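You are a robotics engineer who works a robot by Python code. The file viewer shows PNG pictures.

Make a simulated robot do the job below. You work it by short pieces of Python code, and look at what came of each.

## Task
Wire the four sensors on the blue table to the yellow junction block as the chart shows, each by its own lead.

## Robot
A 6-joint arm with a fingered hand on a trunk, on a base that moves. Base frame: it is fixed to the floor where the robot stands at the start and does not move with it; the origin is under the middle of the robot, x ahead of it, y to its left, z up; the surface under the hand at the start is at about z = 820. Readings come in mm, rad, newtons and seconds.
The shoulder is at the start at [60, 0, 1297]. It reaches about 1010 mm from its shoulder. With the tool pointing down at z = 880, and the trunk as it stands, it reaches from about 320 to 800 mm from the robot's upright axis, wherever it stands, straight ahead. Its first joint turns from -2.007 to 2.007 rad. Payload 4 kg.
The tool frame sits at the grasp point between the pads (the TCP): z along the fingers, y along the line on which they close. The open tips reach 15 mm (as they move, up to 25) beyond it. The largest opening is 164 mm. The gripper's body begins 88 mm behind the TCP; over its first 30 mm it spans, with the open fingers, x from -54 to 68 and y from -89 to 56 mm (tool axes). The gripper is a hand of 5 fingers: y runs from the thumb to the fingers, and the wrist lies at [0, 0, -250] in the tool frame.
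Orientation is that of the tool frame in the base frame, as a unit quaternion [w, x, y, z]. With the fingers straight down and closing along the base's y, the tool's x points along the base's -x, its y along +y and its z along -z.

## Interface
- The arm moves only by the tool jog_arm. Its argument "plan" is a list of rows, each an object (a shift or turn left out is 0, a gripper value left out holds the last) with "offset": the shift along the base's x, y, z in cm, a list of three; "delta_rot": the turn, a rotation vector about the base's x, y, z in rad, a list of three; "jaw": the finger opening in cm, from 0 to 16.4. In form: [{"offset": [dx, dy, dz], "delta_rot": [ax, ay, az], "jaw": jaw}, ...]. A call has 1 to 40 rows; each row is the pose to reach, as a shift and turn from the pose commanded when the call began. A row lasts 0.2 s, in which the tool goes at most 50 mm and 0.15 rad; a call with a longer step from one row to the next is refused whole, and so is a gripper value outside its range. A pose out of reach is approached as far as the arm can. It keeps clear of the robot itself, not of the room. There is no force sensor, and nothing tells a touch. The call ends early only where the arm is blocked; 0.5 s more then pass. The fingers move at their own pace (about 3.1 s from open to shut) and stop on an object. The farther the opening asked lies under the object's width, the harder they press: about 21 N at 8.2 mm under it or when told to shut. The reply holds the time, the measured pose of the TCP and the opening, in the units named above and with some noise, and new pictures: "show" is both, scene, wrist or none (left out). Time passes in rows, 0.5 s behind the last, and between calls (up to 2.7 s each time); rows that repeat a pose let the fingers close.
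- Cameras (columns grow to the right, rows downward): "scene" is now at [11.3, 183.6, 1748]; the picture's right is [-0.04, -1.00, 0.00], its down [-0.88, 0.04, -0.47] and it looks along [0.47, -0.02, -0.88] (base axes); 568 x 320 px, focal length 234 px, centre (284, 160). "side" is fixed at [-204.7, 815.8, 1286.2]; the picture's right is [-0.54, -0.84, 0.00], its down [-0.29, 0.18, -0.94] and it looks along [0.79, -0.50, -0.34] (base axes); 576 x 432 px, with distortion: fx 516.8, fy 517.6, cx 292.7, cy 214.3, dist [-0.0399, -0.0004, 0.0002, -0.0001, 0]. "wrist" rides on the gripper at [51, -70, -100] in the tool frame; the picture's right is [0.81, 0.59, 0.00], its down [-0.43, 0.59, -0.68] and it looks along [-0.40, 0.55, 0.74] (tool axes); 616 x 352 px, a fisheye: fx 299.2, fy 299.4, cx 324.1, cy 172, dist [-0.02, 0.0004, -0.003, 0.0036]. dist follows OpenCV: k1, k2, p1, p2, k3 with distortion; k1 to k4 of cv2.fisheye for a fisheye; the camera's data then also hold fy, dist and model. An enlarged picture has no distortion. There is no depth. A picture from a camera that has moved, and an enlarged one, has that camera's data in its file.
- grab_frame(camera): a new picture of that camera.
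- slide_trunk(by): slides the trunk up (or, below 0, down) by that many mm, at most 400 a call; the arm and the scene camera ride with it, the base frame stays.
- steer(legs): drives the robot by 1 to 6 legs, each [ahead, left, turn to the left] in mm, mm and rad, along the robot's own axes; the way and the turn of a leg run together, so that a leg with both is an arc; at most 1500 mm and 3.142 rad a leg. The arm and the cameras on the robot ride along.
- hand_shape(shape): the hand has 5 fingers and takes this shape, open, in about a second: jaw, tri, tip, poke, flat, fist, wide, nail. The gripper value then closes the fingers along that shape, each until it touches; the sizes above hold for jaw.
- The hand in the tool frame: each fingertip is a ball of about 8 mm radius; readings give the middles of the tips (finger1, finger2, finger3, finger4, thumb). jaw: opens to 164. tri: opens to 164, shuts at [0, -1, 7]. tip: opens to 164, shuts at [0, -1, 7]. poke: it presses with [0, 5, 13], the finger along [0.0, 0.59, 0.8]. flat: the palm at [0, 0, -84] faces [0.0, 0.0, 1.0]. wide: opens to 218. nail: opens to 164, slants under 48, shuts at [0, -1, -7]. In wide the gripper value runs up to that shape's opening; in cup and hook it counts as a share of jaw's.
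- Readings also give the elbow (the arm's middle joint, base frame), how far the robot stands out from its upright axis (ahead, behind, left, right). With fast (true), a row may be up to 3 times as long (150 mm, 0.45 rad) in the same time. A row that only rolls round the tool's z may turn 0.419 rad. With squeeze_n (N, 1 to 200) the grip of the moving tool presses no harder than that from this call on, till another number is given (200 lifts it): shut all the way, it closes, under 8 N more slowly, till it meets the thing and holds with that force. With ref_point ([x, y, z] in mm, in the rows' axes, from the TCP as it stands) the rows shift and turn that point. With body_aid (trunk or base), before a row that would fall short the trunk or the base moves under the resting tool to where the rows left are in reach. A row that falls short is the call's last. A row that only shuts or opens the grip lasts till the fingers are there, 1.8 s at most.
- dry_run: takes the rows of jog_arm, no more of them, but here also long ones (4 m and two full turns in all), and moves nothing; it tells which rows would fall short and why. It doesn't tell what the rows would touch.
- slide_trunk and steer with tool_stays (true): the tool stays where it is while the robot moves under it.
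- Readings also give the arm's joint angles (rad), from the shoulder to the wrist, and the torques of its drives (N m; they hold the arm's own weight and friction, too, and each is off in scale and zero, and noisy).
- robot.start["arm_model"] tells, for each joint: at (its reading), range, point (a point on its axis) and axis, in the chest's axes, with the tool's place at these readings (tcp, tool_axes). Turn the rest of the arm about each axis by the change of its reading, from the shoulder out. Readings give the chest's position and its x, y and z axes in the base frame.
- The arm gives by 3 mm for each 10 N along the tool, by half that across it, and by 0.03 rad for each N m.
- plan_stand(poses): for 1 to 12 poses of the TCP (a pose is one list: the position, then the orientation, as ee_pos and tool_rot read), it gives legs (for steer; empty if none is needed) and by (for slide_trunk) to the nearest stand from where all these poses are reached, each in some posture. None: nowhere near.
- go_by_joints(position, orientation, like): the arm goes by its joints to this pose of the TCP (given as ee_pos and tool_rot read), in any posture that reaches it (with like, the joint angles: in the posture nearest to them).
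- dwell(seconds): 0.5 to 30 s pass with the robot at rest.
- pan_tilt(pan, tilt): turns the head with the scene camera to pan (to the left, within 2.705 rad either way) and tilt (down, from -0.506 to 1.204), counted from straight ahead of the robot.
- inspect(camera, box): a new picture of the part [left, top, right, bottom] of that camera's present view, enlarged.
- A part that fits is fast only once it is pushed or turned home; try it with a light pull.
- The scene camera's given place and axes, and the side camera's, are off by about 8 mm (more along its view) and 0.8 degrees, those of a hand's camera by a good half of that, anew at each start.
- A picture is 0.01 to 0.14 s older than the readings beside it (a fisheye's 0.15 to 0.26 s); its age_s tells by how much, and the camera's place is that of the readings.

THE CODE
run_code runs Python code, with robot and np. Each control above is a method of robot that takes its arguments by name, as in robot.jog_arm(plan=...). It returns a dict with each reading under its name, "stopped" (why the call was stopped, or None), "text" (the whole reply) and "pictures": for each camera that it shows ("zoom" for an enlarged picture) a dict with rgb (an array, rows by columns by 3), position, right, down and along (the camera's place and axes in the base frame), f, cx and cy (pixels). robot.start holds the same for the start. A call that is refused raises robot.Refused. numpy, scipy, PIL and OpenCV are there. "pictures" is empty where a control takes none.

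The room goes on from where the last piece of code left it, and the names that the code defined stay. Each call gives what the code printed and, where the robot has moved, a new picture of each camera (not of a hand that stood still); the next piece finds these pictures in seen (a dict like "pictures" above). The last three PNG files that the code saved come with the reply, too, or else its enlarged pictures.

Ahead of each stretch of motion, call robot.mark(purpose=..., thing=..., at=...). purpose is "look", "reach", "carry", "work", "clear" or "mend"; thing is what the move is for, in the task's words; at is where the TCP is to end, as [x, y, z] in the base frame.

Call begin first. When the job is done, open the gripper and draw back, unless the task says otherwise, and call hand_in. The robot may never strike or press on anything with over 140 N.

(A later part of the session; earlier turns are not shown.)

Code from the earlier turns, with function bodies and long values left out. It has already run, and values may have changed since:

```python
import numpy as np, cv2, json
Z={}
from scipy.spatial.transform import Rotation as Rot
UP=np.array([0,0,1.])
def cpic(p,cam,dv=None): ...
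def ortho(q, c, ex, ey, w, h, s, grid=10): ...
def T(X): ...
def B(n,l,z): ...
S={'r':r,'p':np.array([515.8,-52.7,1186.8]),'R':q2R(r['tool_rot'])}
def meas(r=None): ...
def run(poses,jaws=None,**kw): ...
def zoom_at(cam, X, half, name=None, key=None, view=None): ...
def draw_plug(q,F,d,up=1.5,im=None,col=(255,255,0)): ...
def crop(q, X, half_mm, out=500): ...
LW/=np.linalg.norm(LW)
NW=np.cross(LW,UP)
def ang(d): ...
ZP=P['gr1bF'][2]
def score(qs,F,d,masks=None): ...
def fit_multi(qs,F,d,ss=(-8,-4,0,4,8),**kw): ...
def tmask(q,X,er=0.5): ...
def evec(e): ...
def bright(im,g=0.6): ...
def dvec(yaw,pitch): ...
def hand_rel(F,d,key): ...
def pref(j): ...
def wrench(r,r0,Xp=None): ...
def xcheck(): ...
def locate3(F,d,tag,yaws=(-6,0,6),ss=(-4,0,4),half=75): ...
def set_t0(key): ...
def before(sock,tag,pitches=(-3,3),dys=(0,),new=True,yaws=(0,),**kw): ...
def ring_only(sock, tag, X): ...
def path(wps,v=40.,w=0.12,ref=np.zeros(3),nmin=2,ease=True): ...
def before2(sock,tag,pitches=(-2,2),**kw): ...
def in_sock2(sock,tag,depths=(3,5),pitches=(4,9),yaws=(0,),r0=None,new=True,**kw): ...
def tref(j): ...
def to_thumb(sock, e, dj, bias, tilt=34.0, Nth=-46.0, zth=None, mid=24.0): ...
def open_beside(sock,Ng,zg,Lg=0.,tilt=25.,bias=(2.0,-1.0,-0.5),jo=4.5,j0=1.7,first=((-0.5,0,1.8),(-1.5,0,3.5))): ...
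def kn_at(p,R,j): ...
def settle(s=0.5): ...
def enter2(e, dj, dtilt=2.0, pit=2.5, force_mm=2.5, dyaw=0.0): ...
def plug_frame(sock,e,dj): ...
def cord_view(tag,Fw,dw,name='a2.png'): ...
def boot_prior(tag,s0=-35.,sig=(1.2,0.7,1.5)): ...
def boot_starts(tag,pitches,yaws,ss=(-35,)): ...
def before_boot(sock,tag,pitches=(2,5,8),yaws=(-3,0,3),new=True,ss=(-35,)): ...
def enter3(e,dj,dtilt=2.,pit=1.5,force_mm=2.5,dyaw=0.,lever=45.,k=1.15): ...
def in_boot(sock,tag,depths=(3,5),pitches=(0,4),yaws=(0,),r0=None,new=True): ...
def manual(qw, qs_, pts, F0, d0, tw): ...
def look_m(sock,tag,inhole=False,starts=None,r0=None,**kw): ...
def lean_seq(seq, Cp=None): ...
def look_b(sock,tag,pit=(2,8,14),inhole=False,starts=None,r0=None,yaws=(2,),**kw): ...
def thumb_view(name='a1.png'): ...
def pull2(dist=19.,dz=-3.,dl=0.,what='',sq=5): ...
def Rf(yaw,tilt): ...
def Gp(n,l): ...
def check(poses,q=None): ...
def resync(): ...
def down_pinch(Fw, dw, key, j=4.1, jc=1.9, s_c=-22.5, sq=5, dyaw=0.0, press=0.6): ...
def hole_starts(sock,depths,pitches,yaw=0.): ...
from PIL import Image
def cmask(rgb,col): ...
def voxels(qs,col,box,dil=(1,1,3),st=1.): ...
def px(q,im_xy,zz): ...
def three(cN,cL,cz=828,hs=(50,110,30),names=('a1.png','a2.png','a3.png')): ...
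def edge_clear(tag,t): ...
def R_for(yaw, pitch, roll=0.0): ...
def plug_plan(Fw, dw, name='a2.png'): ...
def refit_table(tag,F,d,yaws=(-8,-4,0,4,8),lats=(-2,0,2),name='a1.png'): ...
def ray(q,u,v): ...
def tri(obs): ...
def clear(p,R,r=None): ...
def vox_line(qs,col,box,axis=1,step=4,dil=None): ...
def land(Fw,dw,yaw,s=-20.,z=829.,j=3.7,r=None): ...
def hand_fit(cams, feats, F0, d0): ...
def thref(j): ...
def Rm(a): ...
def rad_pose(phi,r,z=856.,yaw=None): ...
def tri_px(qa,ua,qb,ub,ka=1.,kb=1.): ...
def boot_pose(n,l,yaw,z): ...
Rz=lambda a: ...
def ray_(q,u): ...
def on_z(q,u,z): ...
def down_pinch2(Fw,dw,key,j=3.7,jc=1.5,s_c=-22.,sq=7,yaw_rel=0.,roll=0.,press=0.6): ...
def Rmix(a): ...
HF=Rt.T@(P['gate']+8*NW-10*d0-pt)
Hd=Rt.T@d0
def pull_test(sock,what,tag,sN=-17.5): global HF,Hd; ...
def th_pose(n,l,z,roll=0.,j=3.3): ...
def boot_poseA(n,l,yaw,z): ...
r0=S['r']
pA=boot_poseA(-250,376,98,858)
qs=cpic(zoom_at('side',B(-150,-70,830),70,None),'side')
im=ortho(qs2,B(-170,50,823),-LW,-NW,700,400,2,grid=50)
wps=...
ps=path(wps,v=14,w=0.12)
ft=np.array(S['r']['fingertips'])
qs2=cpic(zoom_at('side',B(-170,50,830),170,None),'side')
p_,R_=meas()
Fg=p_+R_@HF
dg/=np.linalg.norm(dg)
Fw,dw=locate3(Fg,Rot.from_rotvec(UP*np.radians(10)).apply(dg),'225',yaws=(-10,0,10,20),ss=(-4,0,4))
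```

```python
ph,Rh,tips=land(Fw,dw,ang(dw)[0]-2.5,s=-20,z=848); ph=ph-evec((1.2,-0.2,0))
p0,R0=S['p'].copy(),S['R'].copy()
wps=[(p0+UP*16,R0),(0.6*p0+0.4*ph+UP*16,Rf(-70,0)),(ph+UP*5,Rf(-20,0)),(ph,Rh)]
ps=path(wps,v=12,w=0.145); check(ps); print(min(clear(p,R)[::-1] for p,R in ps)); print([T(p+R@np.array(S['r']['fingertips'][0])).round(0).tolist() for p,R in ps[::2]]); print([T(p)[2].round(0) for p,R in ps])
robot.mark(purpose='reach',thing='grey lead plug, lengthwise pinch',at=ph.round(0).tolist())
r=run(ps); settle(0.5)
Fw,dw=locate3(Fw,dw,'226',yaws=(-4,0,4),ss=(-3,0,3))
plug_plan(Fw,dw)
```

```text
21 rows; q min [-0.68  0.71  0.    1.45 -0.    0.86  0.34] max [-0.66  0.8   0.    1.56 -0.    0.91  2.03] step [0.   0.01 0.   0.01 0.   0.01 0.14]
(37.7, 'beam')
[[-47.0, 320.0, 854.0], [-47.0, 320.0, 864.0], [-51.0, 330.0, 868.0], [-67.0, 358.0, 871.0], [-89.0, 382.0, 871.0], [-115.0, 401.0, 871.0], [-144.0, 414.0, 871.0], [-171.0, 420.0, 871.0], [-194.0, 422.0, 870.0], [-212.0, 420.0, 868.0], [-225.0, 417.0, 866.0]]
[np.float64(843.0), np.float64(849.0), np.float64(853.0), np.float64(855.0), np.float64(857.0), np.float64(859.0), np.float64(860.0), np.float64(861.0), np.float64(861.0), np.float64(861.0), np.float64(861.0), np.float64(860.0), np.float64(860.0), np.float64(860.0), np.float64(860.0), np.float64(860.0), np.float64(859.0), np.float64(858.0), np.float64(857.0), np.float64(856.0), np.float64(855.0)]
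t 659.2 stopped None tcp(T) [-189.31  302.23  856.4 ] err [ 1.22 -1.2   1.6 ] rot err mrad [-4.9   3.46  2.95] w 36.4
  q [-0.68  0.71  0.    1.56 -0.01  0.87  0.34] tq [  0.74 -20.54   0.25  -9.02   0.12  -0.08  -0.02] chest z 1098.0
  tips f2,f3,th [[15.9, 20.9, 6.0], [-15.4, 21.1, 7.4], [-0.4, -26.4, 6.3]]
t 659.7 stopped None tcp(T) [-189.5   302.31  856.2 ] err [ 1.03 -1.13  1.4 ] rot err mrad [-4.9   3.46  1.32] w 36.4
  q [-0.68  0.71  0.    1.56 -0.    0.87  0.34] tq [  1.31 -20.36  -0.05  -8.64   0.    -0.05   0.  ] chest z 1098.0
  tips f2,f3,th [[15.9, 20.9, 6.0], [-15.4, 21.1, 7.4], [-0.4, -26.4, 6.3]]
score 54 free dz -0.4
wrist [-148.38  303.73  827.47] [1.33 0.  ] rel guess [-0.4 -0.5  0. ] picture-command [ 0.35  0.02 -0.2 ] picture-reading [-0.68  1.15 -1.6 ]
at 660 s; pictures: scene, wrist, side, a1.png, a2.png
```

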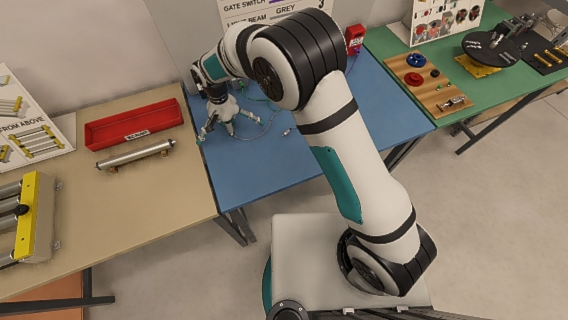

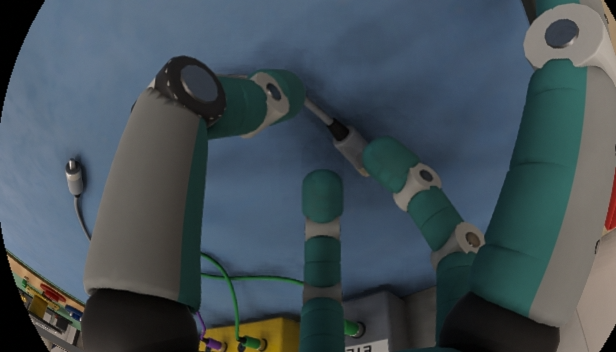

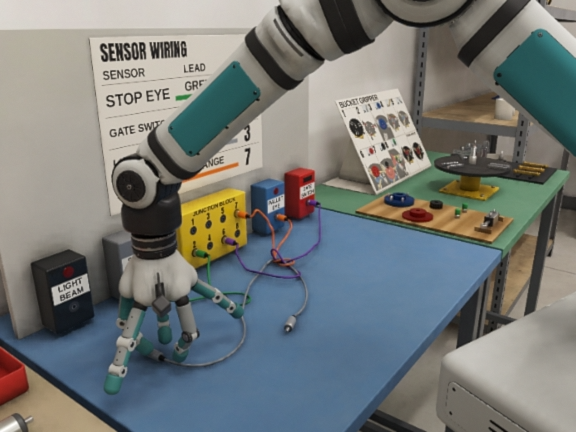

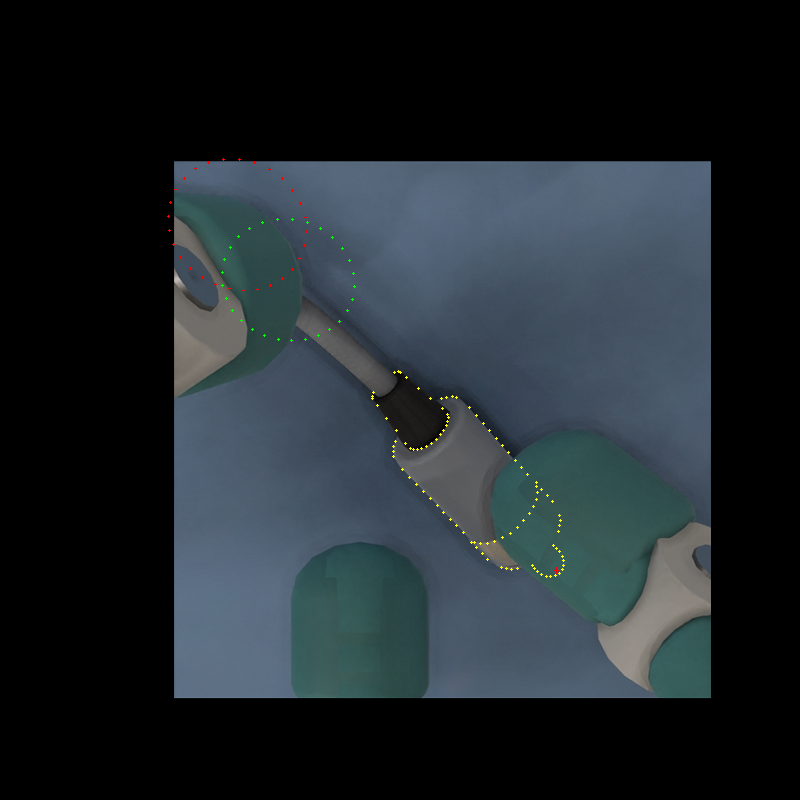

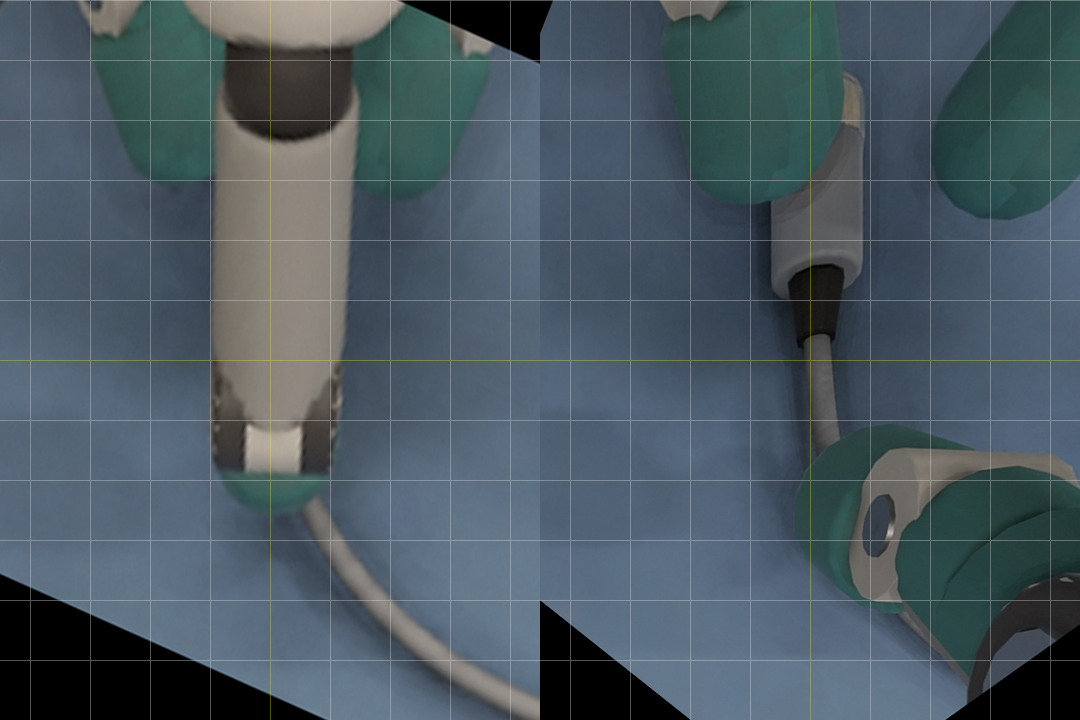

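```python
robot.mark(purpose='reach',thing='grey lead plug, lengthwise pinch',at=(S['p']-19*UP).round(0).tolist())
r=down_pinch2(Fw,dw,'w226',jc=2.2,s_c=-21.8,sq=5,yaw_rel=-2.5,roll=0); settle(0.5)
zoom_at('wrist',Fw-22*dw,75,None,'w227','w227'); S['r227']=S['r']
F2,d2=refit_table('227',Fw,dw)
plug_plan(F2,d2)
```

```text
move [ -0.37  -0.05 -20.1 ]
7 rows; q min [-0.68  0.72  0.    1.56 -0.    0.83  0.34] max [-0.68  0.75  0.    1.56 -0.    0.86  0.34] step [0.   0.01 0.   0.   0.   0.01 0.  ]
outer tips [array([-225.,  417.,  846.]), array([-229.,  192.,  845.])]
t 662.0 stopped None tcp(T) [-189.85  303.08  836.5 ] err [ 1.05 -0.38  1.8 ] rot err mrad [-4.9   3.45  0.56] w 24.0
  q [-0.68  0.75  0.    1.56 -0.01  0.84  0.34] tq [  1.4  -20.67   0.42  -8.91   0.    -0.07   0.  ] chest z 1098.0
  tips f2,f3,th [[12.6, 14.4, 5.8], [-12.1, 12.8, 5.8], [0.3, -15.3, 4.5]]
t 662.5 stopped None tcp(T) [-189.75  303.04  836.6 ] err [ 1.15 -0.41  1.9 ] rot err mrad [-4.9   3.45  0.56] w 24.4
  q [-0.68  0.75  0.    1.56 -0.01  0.84  0.34] tq [  1.83 -20.55   0.03  -9.04  -0.01  -0.07  -0.06] chest z 1098.0
  tips f2,f3,th [[12.6, 14.4, 5.8], [-12.1, 12.8, 5.8], [0.3, -15.3, 4.5]]
score 27 free dz -0.3
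tips rel plug (s,right,up) [[-28.2, -13.8, 2.8], [-28.9, 11.0, 3.0], [-57.4, -0.4, 4.3]] in hand [-2.2  42.08  8.64] [-0.04  1.   -0.  ]
at 663 s; pictures: scene, wrist, side, a1.png, a2.png
```

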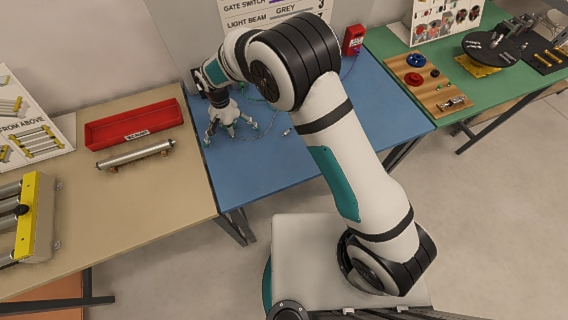

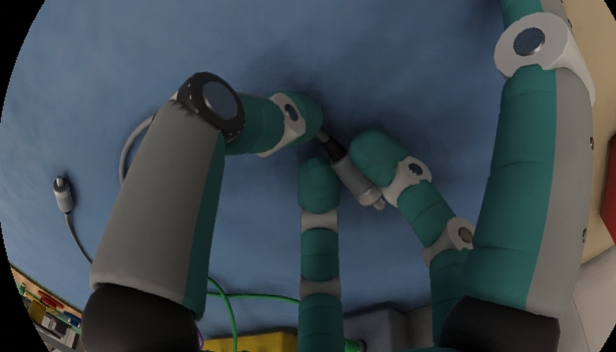

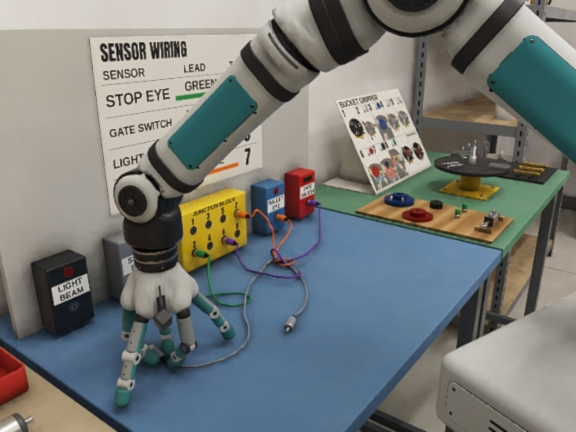

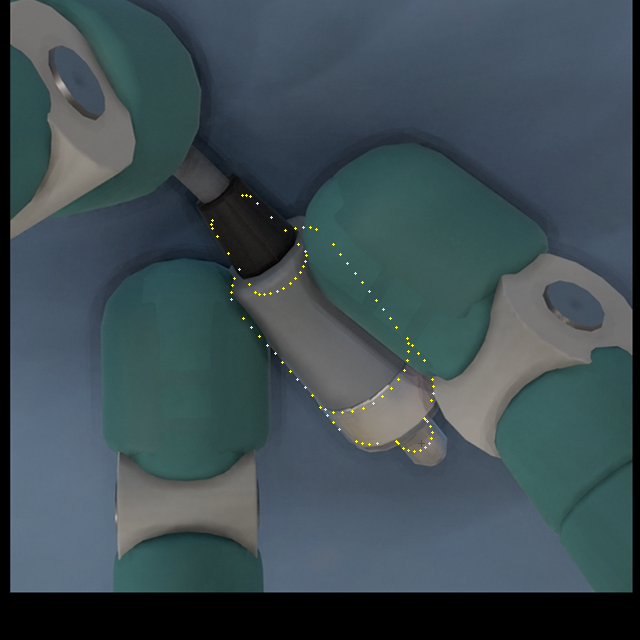

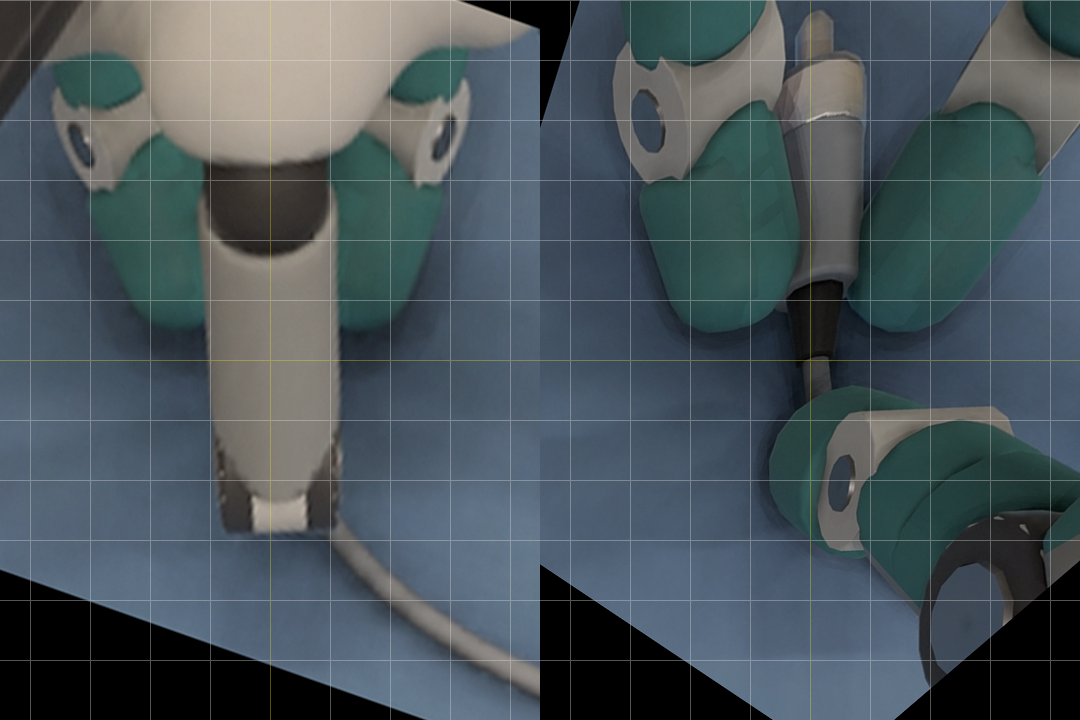

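```python
q=cpic(Z['w227'],'wrist'); m=tmask(q,Fw); res=[]
for pit in (-8,0,8,16):
    for dy in (-4,0,4):
        d0=dvec(ang(dw)[0]+dy,pit)
        F1,d1=fit_multi([q],Fw-30*dw+30*d0,d0,ss=(-3,0,3),masks=[m]); res.append((score([q],F1,d1,[m]),F1,d1))
res.sort(key=lambda t:-t[0])
for sc,F1,d1 in res[:5]: print(round(sc),T(F1),ang(d1))
sc,F1,d1=res[0]; hand_rel(F1,d1,'w227')
c=crop(q,F1-18*d1,40,640); c['rgb']=bright(c['rgb'],0.7); Image.fromarray(draw_plug(c,F1,d1,1)).save('a1.png')
qs=cpic(zoom_at('side',F1-18*d1,30,None),'side'); qs['rgb']=bright(qs['rgb'],0.7); Image.fromarray(draw_plug(qs,F1,d1,1)).resize((1152,864)).save('a2.png')
```

```text
57 [-151.01  302.57  833.01] [0.71 9.47]
57 [-151.03  302.58  833.03] [0.7  9.44]
57 [-151.07  302.59  833.08] [0.71 9.41]
57 [-151.06  302.59  833.06] [0.71 9.42]
57 [-151.07  302.6   833.08] [0.72 9.42]
tips rel plug (s,right,up) [[-23.6, -12.9, 1.2], [-26.0, 11.8, 1.8], [-53.1, -1.6, 7.6]] in hand [ 0.5  38.32  3.09] [ 0.03  0.99 -0.17]
at 663 s; pictures: a1.png, a2.png
```

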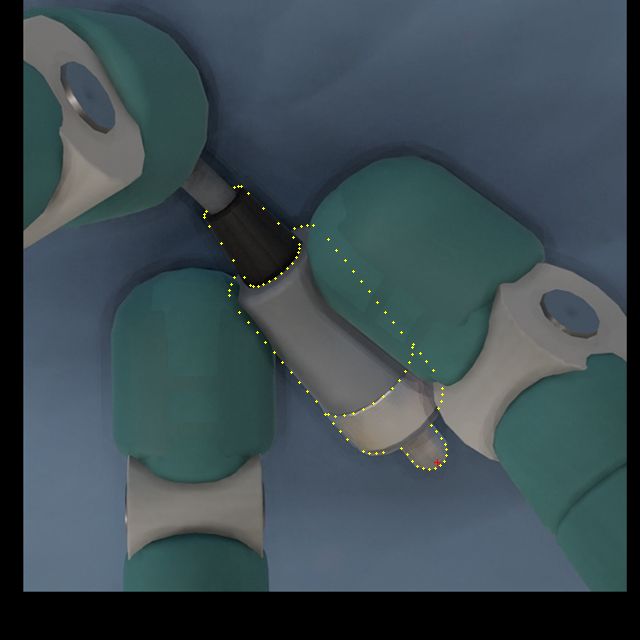

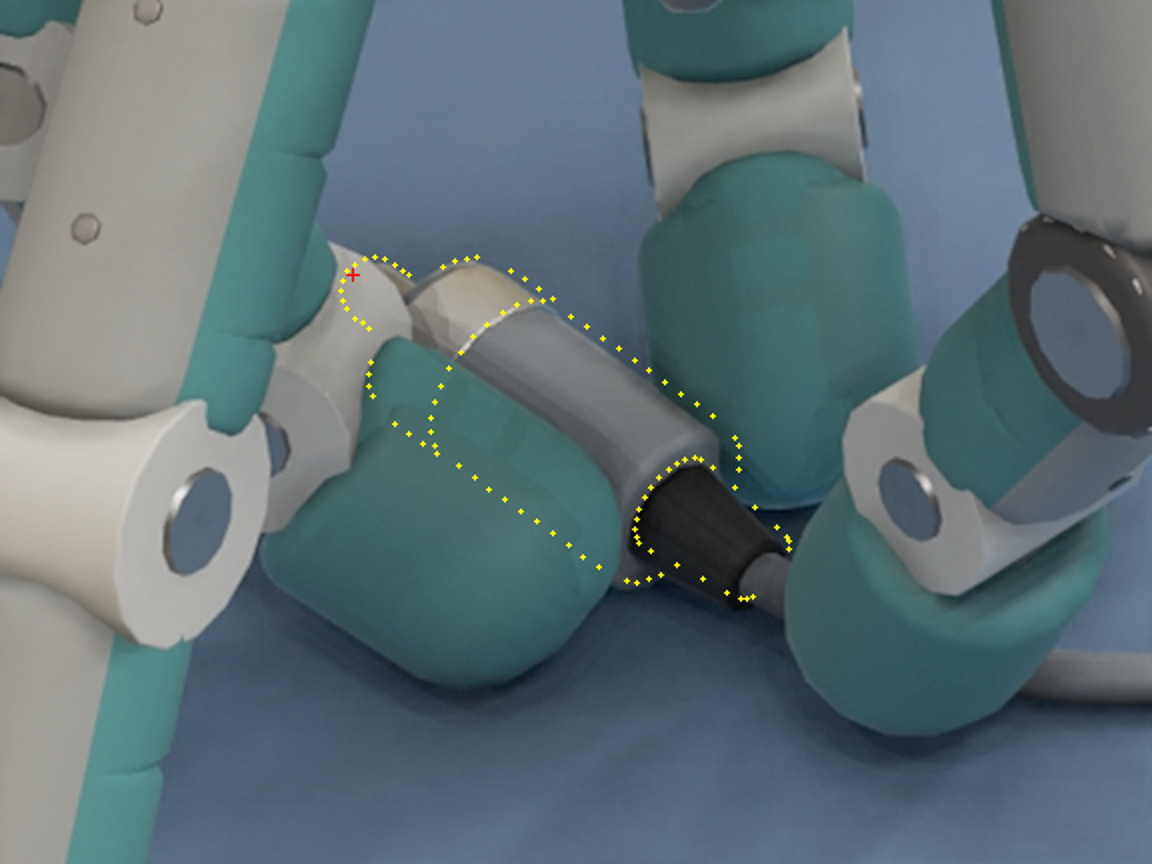

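```python
for k in sorted([k for k in S if k.startswith('r') and k[1:].isdigit() and int(k[1:])>=150],key=lambda k:int(k[1:])):
    r_=S[k]; ft=np.array(r_['fingertips']); print(k,T(np.array(r_['ee_pos'])).round(0),[kk for kk in r_ if 'open' in kk or 'width' in kk or 'grip' in kk][:1] and r_[[kk for kk in r_ if 'open' in kk or 'width' in kk or 'grip' in kk][0]],ft[[1,2,4]].round(1).tolist())
```

```text
r150 [-114.   28.  874.] 22.3 [[12.9, 14.1, 5.9], [-12.2, 11.7, 6.0], [0.1, -14.1, 3.9]]
r151 [-57. -64. 915.] 22.3 [[12.9, 14.1, 5.9], [-12.2, 11.7, 6.0], [0.1, -14.1, 3.9]]
r152 [-49. -62. 914.] 22.3 [[12.9, 14.1, 5.9], [-12.2, 11.7, 6.0], [0.1, -14.1, 3.9]]
r153 [-45. -64. 916.] 22.3 [[13.4, 12.3, 6.4], [-11.6, 10.3, 5.0], [0.1, -14.1, 3.9]]
r154 [-44. -62. 917.] 22.4 [[12.2, 14.0, 5.5], [-10.5, 11.1, 5.6], [0.5, -13.4, 3.5]]
r155 [-95. -66. 841.] 21.0 [[11.3, 15.3, 5.5], [-9.6, 14.5, 5.7], [0.2, -17.5, 6.3]]
r156 [-114.  -51.  853.] 39.4 [[15.7, 22.1, 6.3], [-16.3, 22.3, 6.0], [0.0, -27.7, 6.0]]
r157 [-124.  -49.  835.] 31.4 [[12.8, 17.3, 6.2], [-14.4, 18.7, 6.3], [0.4, -20.7, 5.4]]
r158 [-125.  -48.  835.] 30.6 [[13.2, 16.5, 5.1], [-13.6, 15.8, 5.8], [0.6, -19.3, 3.7]]
r159 [-120.  -56.  866.] 30.7 [[13.2, 16.5, 5.1], [-13.6, 15.8, 5.8], [0.6, -19.3, 3.7]]
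r160 [-58. -61. 911.] 21.4 [[11.9, 15.3, 6.5], [-11.0, 14.9, 6.0], [0.1, -19.3, 6.1]]
r161 [-106.  -38.  855.] 36.7 [[15.7, 21.5, 7.3], [-14.4, 20.5, 6.0], [0.3, -26.8, 6.8]]
r162 [-108.  -41.  836.] 22.9 [[12.8, 14.8, 7.5], [-13.1, 16.3, 6.9], [0.6, -18.5, 6.1]]
r163 [-98. -54. 864.] 23.3 [[11.9, 15.4, 6.8], [-12.0, 14.8, 6.6], [0.6, -18.5, 6.1]]
r164 [-56. -64. 913.] 23.9 [[11.9, 14.9, 6.0], [-12.1, 14.8, 5.4], [0.6, -18.5, 6.1]]
r165 [-56. -64. 913.] 23.3 [[12.0, 15.1, 7.0], [-11.8, 15.7, 6.9], [0.6, -18.5, 6.1]]
r166 [-51. -64. 915.] 23.8 [[11.2, 16.2, 7.0], [-11.8, 15.7, 6.9], [0.6, -18.5, 6.1]]
r167 [-49. -62. 917.] 22.9 [[11.2, 13.4, 5.1], [-11.1, 14.5, 5.9], [0.6, -18.5, 6.1]]
r168 [-104.  -62.  843.] 36.2 [[15.4, 22.0, 7.3], [-15.1, 21.5, 6.2], [-0.7, -26.0, 6.9]]
r169 [-104.  -59.  835.] 25.1 [[13.8, 13.4, 5.3], [-13.1, 14.6, 5.4], [-0.2, -14.5, 4.1]]
r170 [-94. -60. 864.] 24.7 [[11.8, 13.1, 4.6], [-13.1, 14.6, 5.4], [-0.2, -14.5, 4.1]]
r171 [-58. -62. 918.] 24.5 [[11.8, 13.1, 4.6], [-13.1, 14.6, 5.4], [-0.2, -14.5, 4.1]]
r172 [-92. -36. 855.] 37.1 [[16.0, 20.7, 6.4], [-15.3, 21.0, 7.1], [-0.3, -26.9, 6.1]]
r173 [-97. -31. 838.] 37.3 [[16.2, 22.0, 7.2], [-15.3, 21.0, 7.1], [0.1, -27.2, 6.9]]
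r174 [-93. -39. 836.] 36.5 [[15.4, 19.4, 5.7], [-15.3, 21.0, 7.1], [0.1, -27.2, 6.9]]
r175 [-91. -47. 850.] 37.1 [[16.6, 22.4, 7.2], [-15.3, 21.0, 7.1], [0.1, -27.2, 6.9]]
r176 [-87. -43. 836.] 24.1 [[13.6, 14.6, 5.5], [-12.5, 13.8, 6.3], [0.5, -16.1, 4.3]]
r177 [-53. -64. 915.] 19.5 [[10.1, 14.2, 6.1], [-10.1, 13.9, 7.2], [0.4, -18.2, 6.8]]
r178 [-142.   20.  890.] 38.1 [[16.3, 22.1, 6.5], [-16.4, 21.5, 6.5], [-0.2, -26.6, 6.5]]
r179 [-129.   33.  854.] 38.1 [[16.3, 22.1, 6.5], [-16.4, 21.5, 6.5], [-0.2, -26.6, 6.5]]
r180 [-129.   33.  854.] 38.1 [[16.3, 22.1, 6.5], [-16.4, 21.5, 6.5], [-0.2, -26.6, 6.5]]
r181 [-131.   33.  853.] 38.1 [[16.3, 22.1, 6.5], [-16.4, 21.5, 6.5], [-0.2, -26.6, 6.5]]
r182 [-130.   32.  835.] 26.6 [[13.1, 13.5, 5.7], [-13.3, 14.1, 5.5], [0.2, -14.2, 3.7]]
r183 [-57. -60. 918.] 25.7 [[12.9, 12.6, 5.3], [-13.3, 14.1, 5.5], [-0.2, -14.1, 4.1]]
r184 [-48. -62. 912.] 25.7 [[12.9, 12.6, 5.3], [-13.3, 14.1, 5.5], [-0.2, -14.1, 4.1]]
r185 [-44. -63. 915.] 25.4 [[12.8, 11.9, 5.3], [-13.3, 14.1, 5.5], [-0.2, -14.1, 4.1]]
r186 [-43. -61. 917.] 20.3 [[11.7, 14.7, 6.5], [-11.7, 15.8, 6.9], [0.0, -19.5, 6.8]]
r187 [-43. -61. 917.] 20.3 [[11.7, 14.7, 6.5], [-11.7, 15.8, 6.9], [0.0, -19.5, 6.8]]
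r188 [-48. -66. 898.] 36.6 [[16.0, 20.6, 5.7], [-16.4, 21.0, 6.9], [0.2, -27.0, 6.9]]
r189 [-48. -66. 898.] 36.6 [[16.0, 20.6, 5.7], [-16.4, 21.0, 6.9], [0.2, -27.0, 6.9]]
r190 [-47. -66. 894.] 24.8 [[13.6, 14.6, 6.1], [-12.3, 12.4, 5.9], [0.2, -12.9, 3.2]]
r191 [-47. -66. 894.] 24.8 [[13.6, 14.6, 6.1], [-12.3, 12.4, 5.9], [0.2, -12.9, 3.2]]
r192 [-46. -65. 907.] 22.3 [[12.2, 14.2, 6.6], [-11.7, 15.1, 7.4], [0.7, -19.3, 6.3]]
r193 [-49. -62. 908.] 21.7 [[12.2, 14.2, 6.6], [-11.7, 15.1, 7.4], [0.7, -19.3, 6.3]]
r194 [-44. -61. 910.] 22.3 [[11.2, 14.9, 6.0], [-12.5, 14.1, 6.5], [0.7, -19.3, 6.3]]
r195 [-42. -63. 910.] 21.9 [[11.8, 14.7, 6.0], [-11.2, 13.7, 6.1], [0.7, -19.3, 6.3]]
r196 [-37. -61. 911.] 18.4 [[11.9, 10.3, 4.4], [-12.6, 8.1, 5.3], [-0.6, -10.5, 3.7]]
r197 [-32. -62. 909.] 18.5 [[11.1, 13.8, 5.8], [-11.5, 14.9, 6.3], [-0.1, -16.8, 7.5]]
r198 [-49. -63. 909.] 35.9 [[14.8, 20.8, 6.9], [-15.0, 21.2, 5.7], [-0.6, -25.1, 7.2]]
r199 [-45. -63. 925.] 18.5 [[10.7, 13.9, 6.7], [-10.3, 14.3, 5.9], [-0.2, -18.1, 7.1]]
r200 [-37. -66. 924.] 18.3 [[9.9, 15.3, 6.9], [-10.3, 14.3, 5.9], [-0.5, -17.7, 6.4]]
r201 [-35. -66. 931.] 19.2 [[11.1, 14.1, 7.4], [-10.3, 14.3, 5.9], [-0.2, -16.6, 5.7]]
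r202 [-32. -63. 928.] 18.4 [[11.1, 14.1, 7.4], [-10.3, 14.3, 5.9], [0.5, -17.9, 6.8]]
r203 [-42. -64. 909.] 28.5 [[12.9, 15.3, 6.2], [-13.6, 15.6, 4.7], [0.2, -16.2, 3.0]]
r204 [-380.  -16.  859.] 34.9 [[15.3, 20.2, 6.6], [-14.4, 20.4, 6.3], [0.5, -24.8, 5.5]]
r205 [-377.  -10.  861.] 14.8 [[7.6, 11.8, 4.5], [-7.1, 9.8, 6.3], [0.5, -14.0, 6.1]]
r206 [-425. -224.  855.] 14.4 [[7.6, 9.8, 6.1], [-8.8, 10.6, 6.3], [0.5, -14.0, 6.1]]
r207 [-474. -352.  863.] 14.5 [[7.6, 9.8, 6.1], [-8.8, 10.6, 6.3], [-0.2, -13.0, 5.4]]
r208 [-174. -341.  855.] 36.8 [[16.6, 20.6, 6.9], [-14.5, 21.4, 6.8], [0.4, -26.8, 6.7]]
r209 [-180. -340.  835.] 19.8 [[12.9, 13.0, 5.8], [-11.4, 10.1, 4.4], [0.1, -10.8, 3.4]]
r210 [-178. -340.  836.] 22.9 [[13.0, 14.8, 6.5], [-13.5, 15.6, 6.4], [0.6, -19.4, 6.1]]
r211 [ -58. -331.  870.] 21.9 [[11.7, 14.7, 7.3], [-12.2, 15.4, 7.0], [0.6, -19.4, 6.1]]
r212 [ -52. -329.  868.] 22.5 [[11.7, 14.7, 7.3], [-12.2, 15.4, 7.0], [0.6, -19.4, 6.1]]
r213 [ -48. -330.  866.] 22.4 [[11.7, 14.7, 7.3], [-11.3, 15.0, 7.4], [0.6, -19.4, 6.1]]
r214 [ -46. -330.  872.] 21.2 [[10.6, 15.1, 7.4], [-11.7, 14.5, 7.0], [0.0, -19.1, 6.8]]
r215 [ -48. -330.  870.] 20.6 [[11.7, 16.5, 7.1], [-11.7, 14.5, 7.0], [1.2, -18.8, 6.0]]
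r216 [ -40. -330.  872.] 17.4 [[12.1, 14.3, 6.9], [-11.5, 14.0, 6.8], [-0.3, -16.9, 6.9]]
r217 [ -36. -331.  880.] 17.6 [[10.1, 13.7, 6.4], [-8.1, 14.0, 5.9], [-0.8, -16.1, 5.7]]
r218 [ -49. -329.  874.] 20.3 [[10.5, 14.3, 6.5], [-10.0, 15.4, 5.6], [0.1, -18.5, 5.2]]
r219 [ -38. -328.  872.] 20.9 [[11.2, 15.2, 6.7], [-10.7, 15.1, 7.2], [0.5, -19.6, 7.0]]
r220 [ -36. -328.  874.] 20.7 [[11.4, 14.0, 7.1], [-10.6, 14.5, 5.8], [-0.4, -18.8, 7.5]]
r221 [ -31. -329.  878.] 19.5 [[11.4, 14.0, 7.1], [-11.4, 14.8, 5.9], [0.2, -18.5, 6.8]]
r222 [ -44. -330.  860.] 21.3 [[11.9, 15.9, 6.9], [-11.4, 16.2, 6.6], [-0.6, -18.4, 7.3]]
r223 [-231.   94.  836.] 32.6 [[14.7, 19.0, 6.9], [-13.3, 19.6, 5.9], [0.0, -24.8, 7.7]]
r224 [-232.   91.  862.] 13.4 [[7.5, 10.8, 6.3], [-7.4, 11.0, 6.3], [0.1, -13.3, 6.3]]
r225 [-163.  301.  839.] 36.4 [[15.9, 20.9, 6.0], [-15.4, 21.1, 7.4], [-0.4, -26.4, 6.3]]
r226 [-189.  302.  856.] 36.4 [[15.9, 20.9, 6.0], [-15.4, 21.1, 7.4], [-0.4, -26.4, 6.3]]
r227 [-190.  303.  837.] 24.4 [[12.6, 14.4, 5.8], [-12.1, 12.8, 5.8], [0.3, -15.3, 4.5]]
at 663 s; pictures: none, as the robot has not moved
```

```python
robot.mark(purpose='mend',thing='grey lead plug, pinch set straight',at=(S['p']+1.5*dw).round(0).tolist())
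p1=S['p']+1.5*dw+0.3*UP; R1=S['R'].copy()
r=run([(S['p'].copy(),R1),(p1,R1),(p1,R1)],[2.15,None,None],squeeze_n=5); settle(0.5)
def free_fit(tag,F,d,pits=(-8,0,8),dys=(-4,0,4),ss=(-3,0,3),half=75,name='a1.png'):
    zoom_at('wrist',F-22*d,half,None,'w'+tag,'w'+tag); S['r'+tag]=S['r']
    q=cpic(Z['w'+tag],'wrist'); m=tmask(q,F); res=[]; y0,p0=ang(d)
    for pit in pits:
        for dy in dys:
            d0=dvec(y0+dy,p0+pit)
            F1,d1=fit_multi([q],F-26*d+26*d0,d0,ss=ss,masks=[m]); res.append((score([q],F1,d1,[m]),F1,d1))
    res.sort(key=lambda t:-t[0]); sc,F1,d1=res[0]; print('fit',round(sc),T(F1),ang(d1),'next',[round(t[0]) for t in res[1:5]])
    hf,hd=hand_rel(F1,d1,'w'+tag)
    c=crop(q,F1-18*d1,40,640); c['rgb']=bright(c['rgb'],0.7); Image.fromarray(draw_plug(c,F1,d1,1)).save(name); return F1,d1,hf,hd
F2,d2,hf,hd=free_fit('228',F1,dvec(ang(d1)[0],3))
```

```text
t 663.3 stopped None tcp(T) [-188.64  303.16  836.2 ] err [ 0.76 -0.34  1.2 ] rot err mrad [-4.9   3.45  0.56] w 24.4
  q [-0.68  0.75  0.    1.55 -0.01  0.84  0.34] tq [  1.44 -20.66   0.    -8.17  -0.14  -0.15  -0.07] chest z 1098.1
  tips f2,f3,th [[13.2, 14.0, 5.8], [-12.1, 12.8, 5.8], [0.3, -15.3, 4.5]]
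t 663.8 stopped None tcp(T) [-188.73  303.19  836.3 ] err [ 0.67 -0.3   1.3 ] rot err mrad [-4.9   3.45  0.56] w 24.4
  q [-0.68  0.75  0.    1.55 -0.01  0.84  0.34] tq [  1.34 -20.74  -0.16  -8.97  -0.04  -0.06  -0.01] chest z 1098.0
  tips f2,f3,th [[13.2, 14.0, 5.8], [-12.1, 12.8, 5.8], [0.3, -15.3, 4.5]]
fit 56 [-151.57  302.98  833.71] [0.62 9.62] next [56, 56, 56, 56]
tips rel plug (s,right,up) [[-24.0, -13.7, 1.5], [-26.0, 11.6, 2.0], [-53.0, -1.7, 7.9]] in hand [ 0.29 38.35  3.22] [ 0.03  0.98 -0.17]
at 664 s; pictures: scene, wrist, side, a1.png
```

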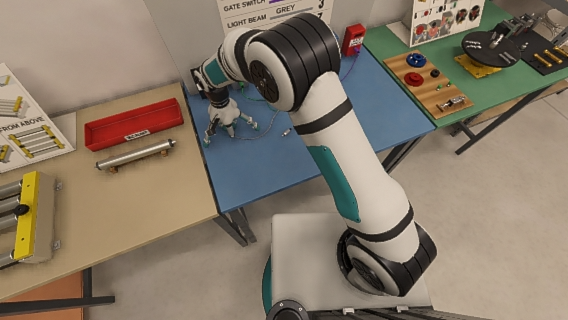

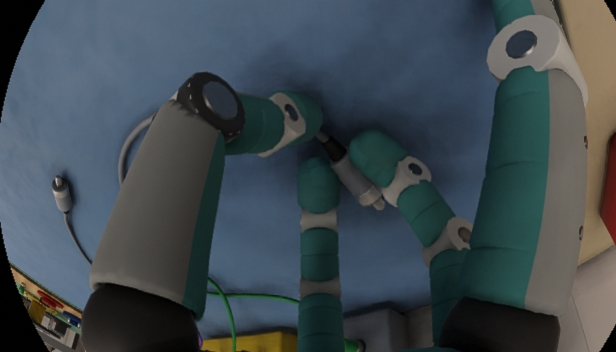

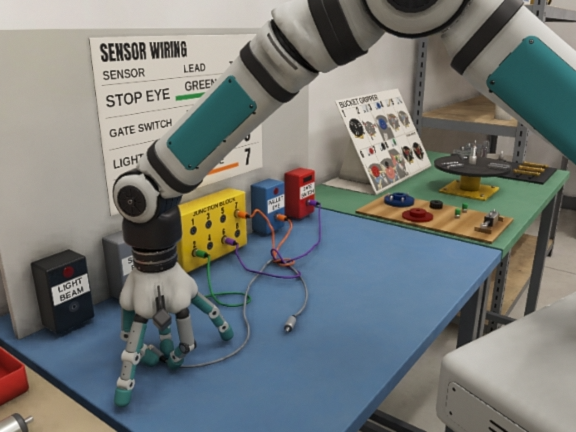

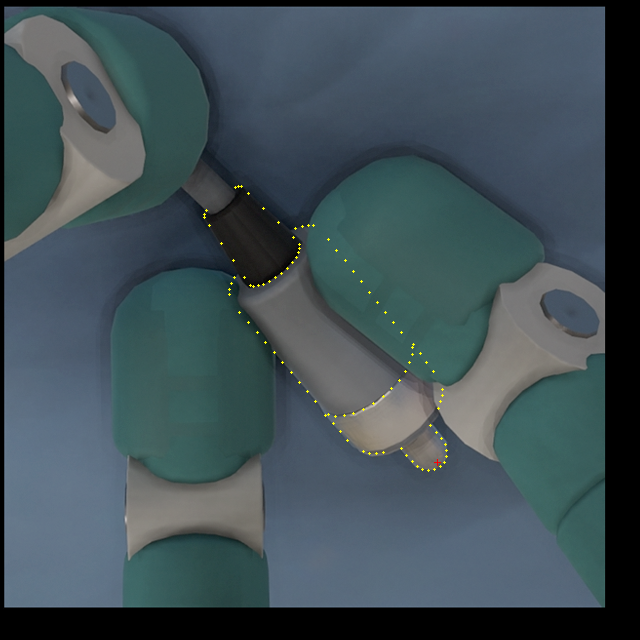

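```python
robot.mark(purpose='mend',thing='grey lead plug, pinch set further forward',at=(S['p']+2*dw).round(0).tolist())
R0=S['R'].copy(); X0=S['p']+R0@pref(2.2); R1=Rf(ang(dw)[0]-4.5,0); p1=X0+2.0*dw+0.5*UP-R1@pref(2.2)
r=run([(S['p'].copy(),R0),(p1,R1),(p1,R1)],[3.0,None,None],squeeze_n=5); settle(0.5)
F2,d2,hf,hd=free_fit('229',F2,dvec(ang(d2)[0],3))
plug_plan(F2,dvec(ang(d2)[0],0))
```

```text
t 665.3 stopped None tcp(T) [-187.11  304.07  836.6 ] err [ 0.27 -0.    1.1 ] rot err mrad [-7.64  3.11  2.69] w 30.8
  q [-0.68  0.76  0.    1.54 -0.01  0.85  0.37] tq [  1.54 -21.32   0.56  -8.29   0.04  -0.03  -0.09] chest z 1098.1
  tips f2,f3,th [[14.0, 20.1, 6.9], [-14.0, 20.4, 7.0], [0.0, -22.3, 7.0]]
t 665.9 stopped None tcp(T) [-187.11  304.07  836.7 ] err [ 0.27 -0.    1.2 ] rot err mrad [-7.64  3.11  2.69] w 29.7
  q [-0.68  0.75  0.    1.54 -0.01  0.85  0.37] tq [  0.92 -20.27  -0.08  -8.6   -0.02  -0.03  -0.02] chest z 1098.0
  tips f2,f3,th [[14.9, 18.8, 6.8], [-12.9, 19.0, 6.2], [0.0, -22.3, 7.0]]
fit 59 [-142.46  303.11  828.93] [2.02 1.31] next [59, 59, 59, 59]
tips rel plug (s,right,up) [[-23.6, -16.2, 1.8], [-25.9, 11.5, 2.7], [-65.9, -4.9, 2.9]] in hand [ 0.89 43.81  8.06] [ 0.09  1.   -0.03]
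at 666 s; pictures: scene, wrist, side, a1.png, a2.png
```

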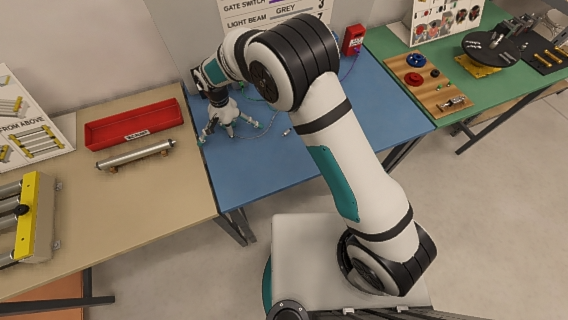

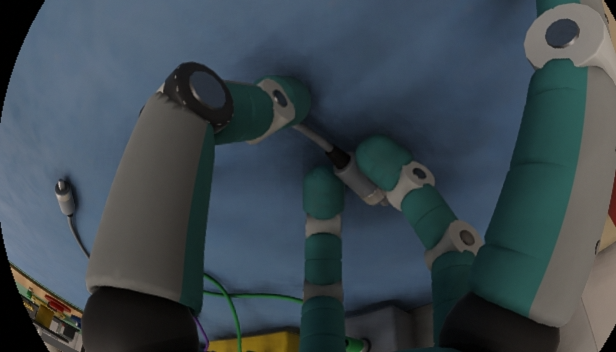

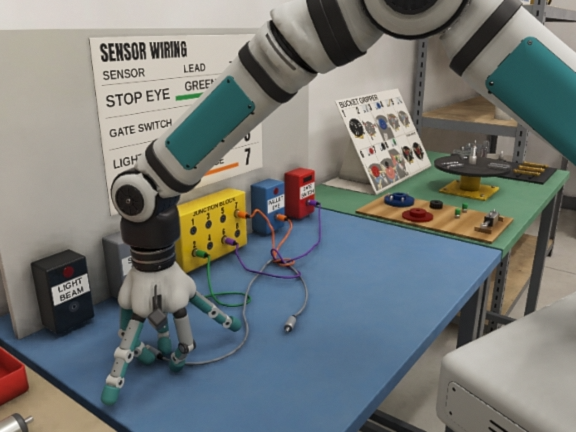

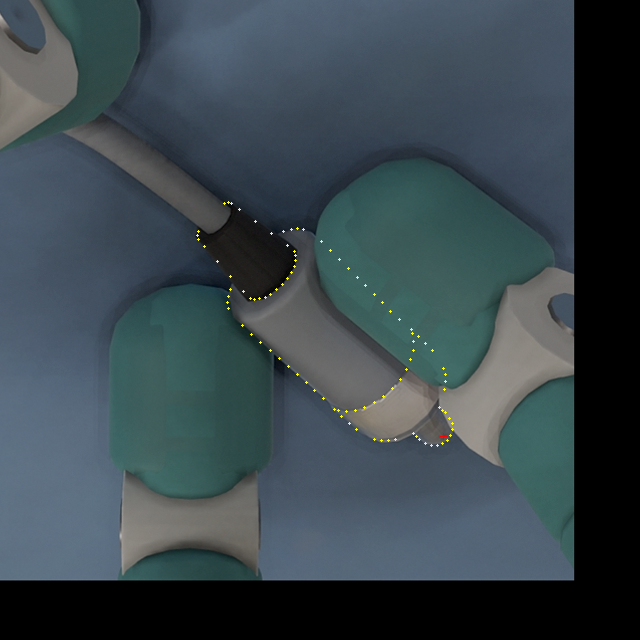

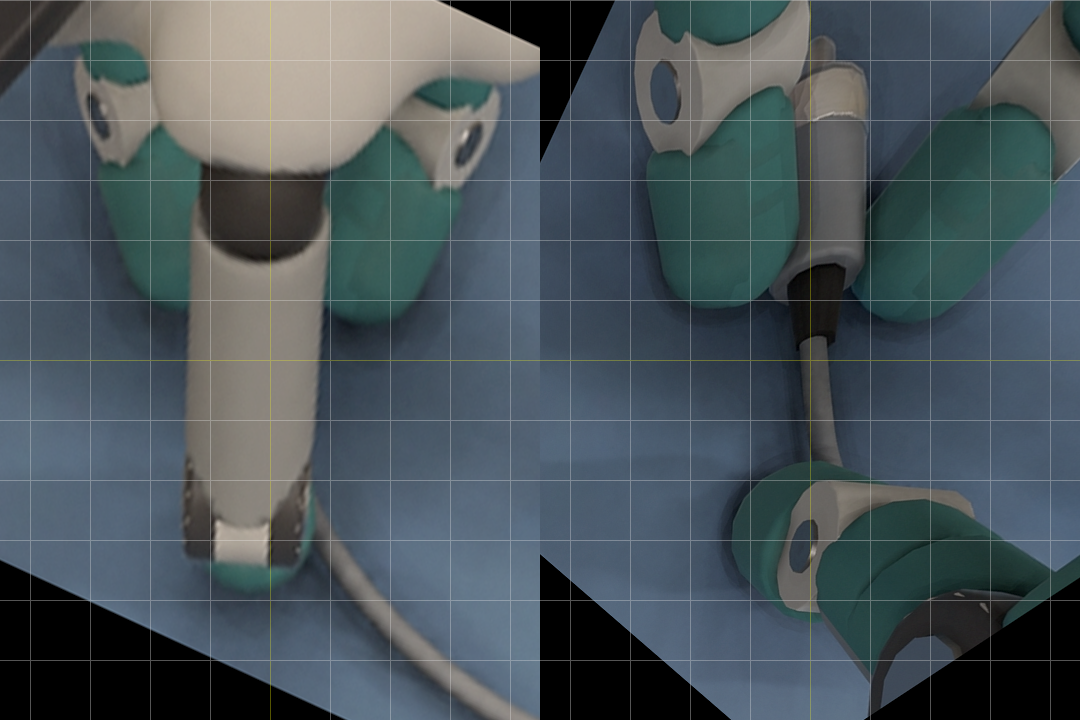

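```python
R0=S['R'].copy(); p0=S['p'].copy(); X0=p0+R0@pref(2.2); R1=Rf(ang(dw)[0]-5,0); p1=X0+3.0*dw-0.3*LW-R1@pref(2.2)
robot.mark(purpose='mend',thing='grey lead plug, pinch set further forward',at=p1.round(0).tolist())
r=run([(p0,R0),(p1,R1),(p1,R1),(p1,R1),(p1,R1),(p1,R1)],[3.8,None,None,None,2.25,None],squeeze_n=5); settle(0.5)
F2,d2,hf,hd=free_fit('230',F2-2*dw,dvec(ang(d2)[0],3))
plug_plan(F2,dvec(ang(d2)[0],0))
```

```text
t 668.2 stopped None tcp(T) [-184.35  303.45  836.2 ] err [ 0.02 -0.53  0.7 ] rot err mrad [-8.05  5.94  5.83] w 25.2
  q [-0.68  0.76  0.    1.53 -0.01  0.85  0.38] tq [  1.02 -20.86  -0.01  -9.61   0.03  -0.09  -0.08] chest z 1098.0
  tips f2,f3,th [[13.8, 14.9, 4.9], [-13.2, 14.9, 5.9], [0.1, -16.0, 3.9]]
t 668.8 stopped None tcp(T) [-184.35  303.45  836.3 ] err [ 0.02 -0.53  0.8 ] rot err mrad [-8.05  5.94  5.83] w 25.1
  q [-0.68  0.76  0.    1.53 -0.01  0.85  0.38] tq [  1.43 -20.76   0.1   -8.57  -0.04  -0.04  -0.15] chest z 1098.0
  tips f2,f3,th [[13.1, 15.5, 4.8], [-13.2, 14.9, 5.9], [0.1, -16.0, 3.9]]
fit 52 [-147.63  304.22  828.53] [ 6.02 -1.04] next [52, 52, 52, 52]
tips rel plug (s,right,up) [[-20.3, -13.8, 3.3], [-25.2, 12.0, 2.3], [-53.5, -6.2, 3.9]] in hand [ 2.82 37.73  8.42] [0.16 0.99 0.01]
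at 669 s; pictures: scene, wrist, side, a1.png, a2.png
```

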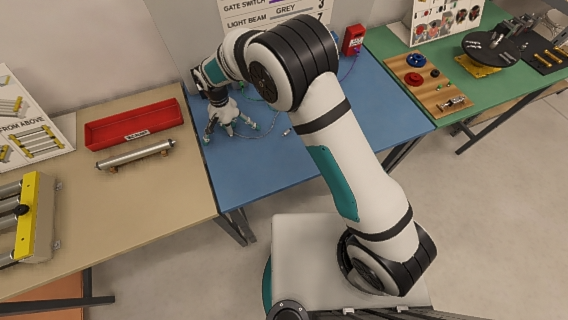

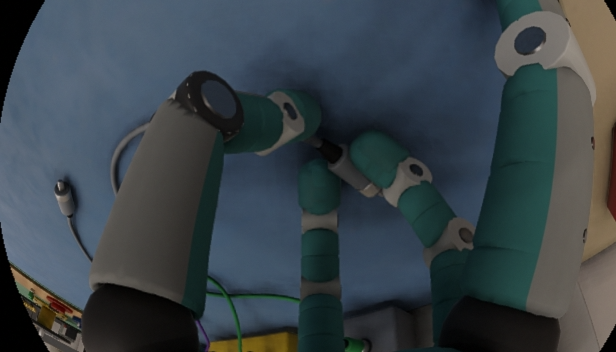

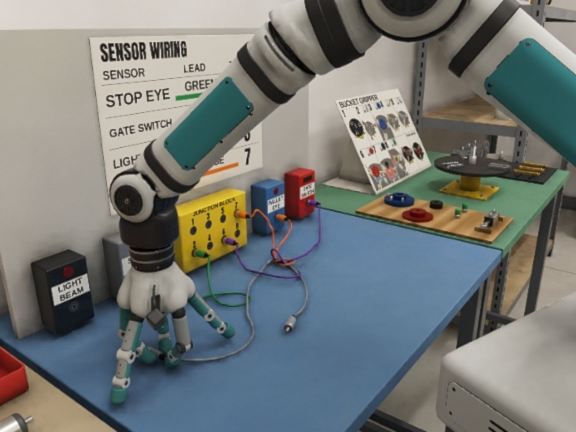

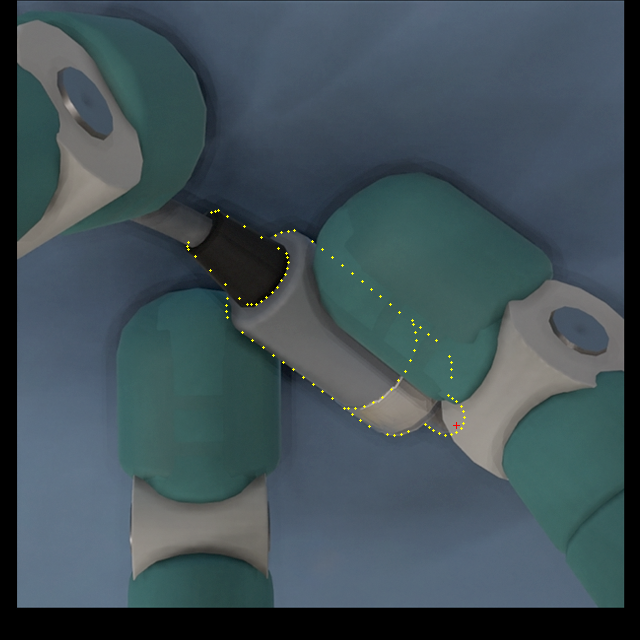

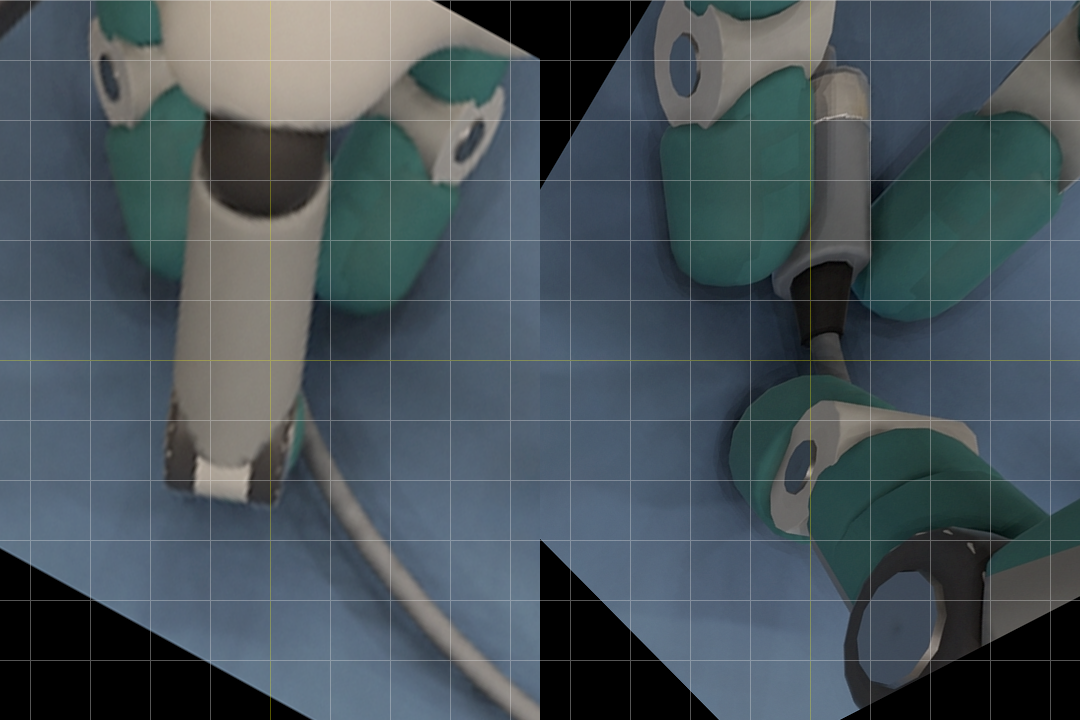

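```python
R0=S['R'].copy(); p0=S['p'].copy(); X0=p0+R0@pref(2.2); R1=Rf(ang(dw)[0]-2.5,0); p1=X0-0.3*UP-R1@pref(2.2)
robot.mark(purpose='mend',thing='grey lead plug, pinch set straight',at=p1.round(0).tolist())
r=run([(p0,R0),(p1,R1),(p1,R1)],[2.4,None,None],squeeze_n=5); settle(0.5)
F2,d2,hf,hd=free_fit('231',F2,dvec(ang(d2)[0]-2,0))
plug_plan(F2,dvec(ang(d2)[0],0))
```

```text
t 669.9 stopped None tcp(T) [-184.36  301.74  836.4 ] err [ 0.04 -1.57  1.2 ] rot err mrad [-3.75  5.09 -2.22] w 24.3
  q [-0.67  0.76  0.    1.53  0.    0.85  0.33] tq [  1.64 -19.46   0.25  -7.81  -0.06  -0.1   -0.02] chest z 1098.1
  tips f2,f3,th [[12.5, 16.8, 6.6], [-13.2, 17.1, 7.7], [-0.3, -20.2, 7.1]]
t 670.4 stopped None tcp(T) [-184.34  301.52  836.2 ] err [ 0.06 -1.79  1.  ] rot err mrad [-3.75  5.09 -2.22] w 24.4
  q [-0.67  0.76  0.    1.53 -0.    0.85  0.33] tq [  1.35 -20.62  -0.35  -8.52  -0.07   0.07  -0.02] chest z 1098.0
  tips f2,f3,th [[12.5, 16.8, 6.6], [-13.2, 17.1, 7.7], [-0.3, -20.2, 7.1]]
fit 55 [-144.07  304.24  828.4 ] [6.87 0.17] next [55, 55, 54, 54]
tips rel plug (s,right,up) [[-21.0, -13.7, 2.0], [-24.4, 11.8, 1.0], [-59.5, -6.3, 1.9]] in hand [ 1.94 39.57  8.46] [ 0.14  0.99 -0.01]
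at 670 s; pictures: scene, wrist, side, a1.png, a2.png
```

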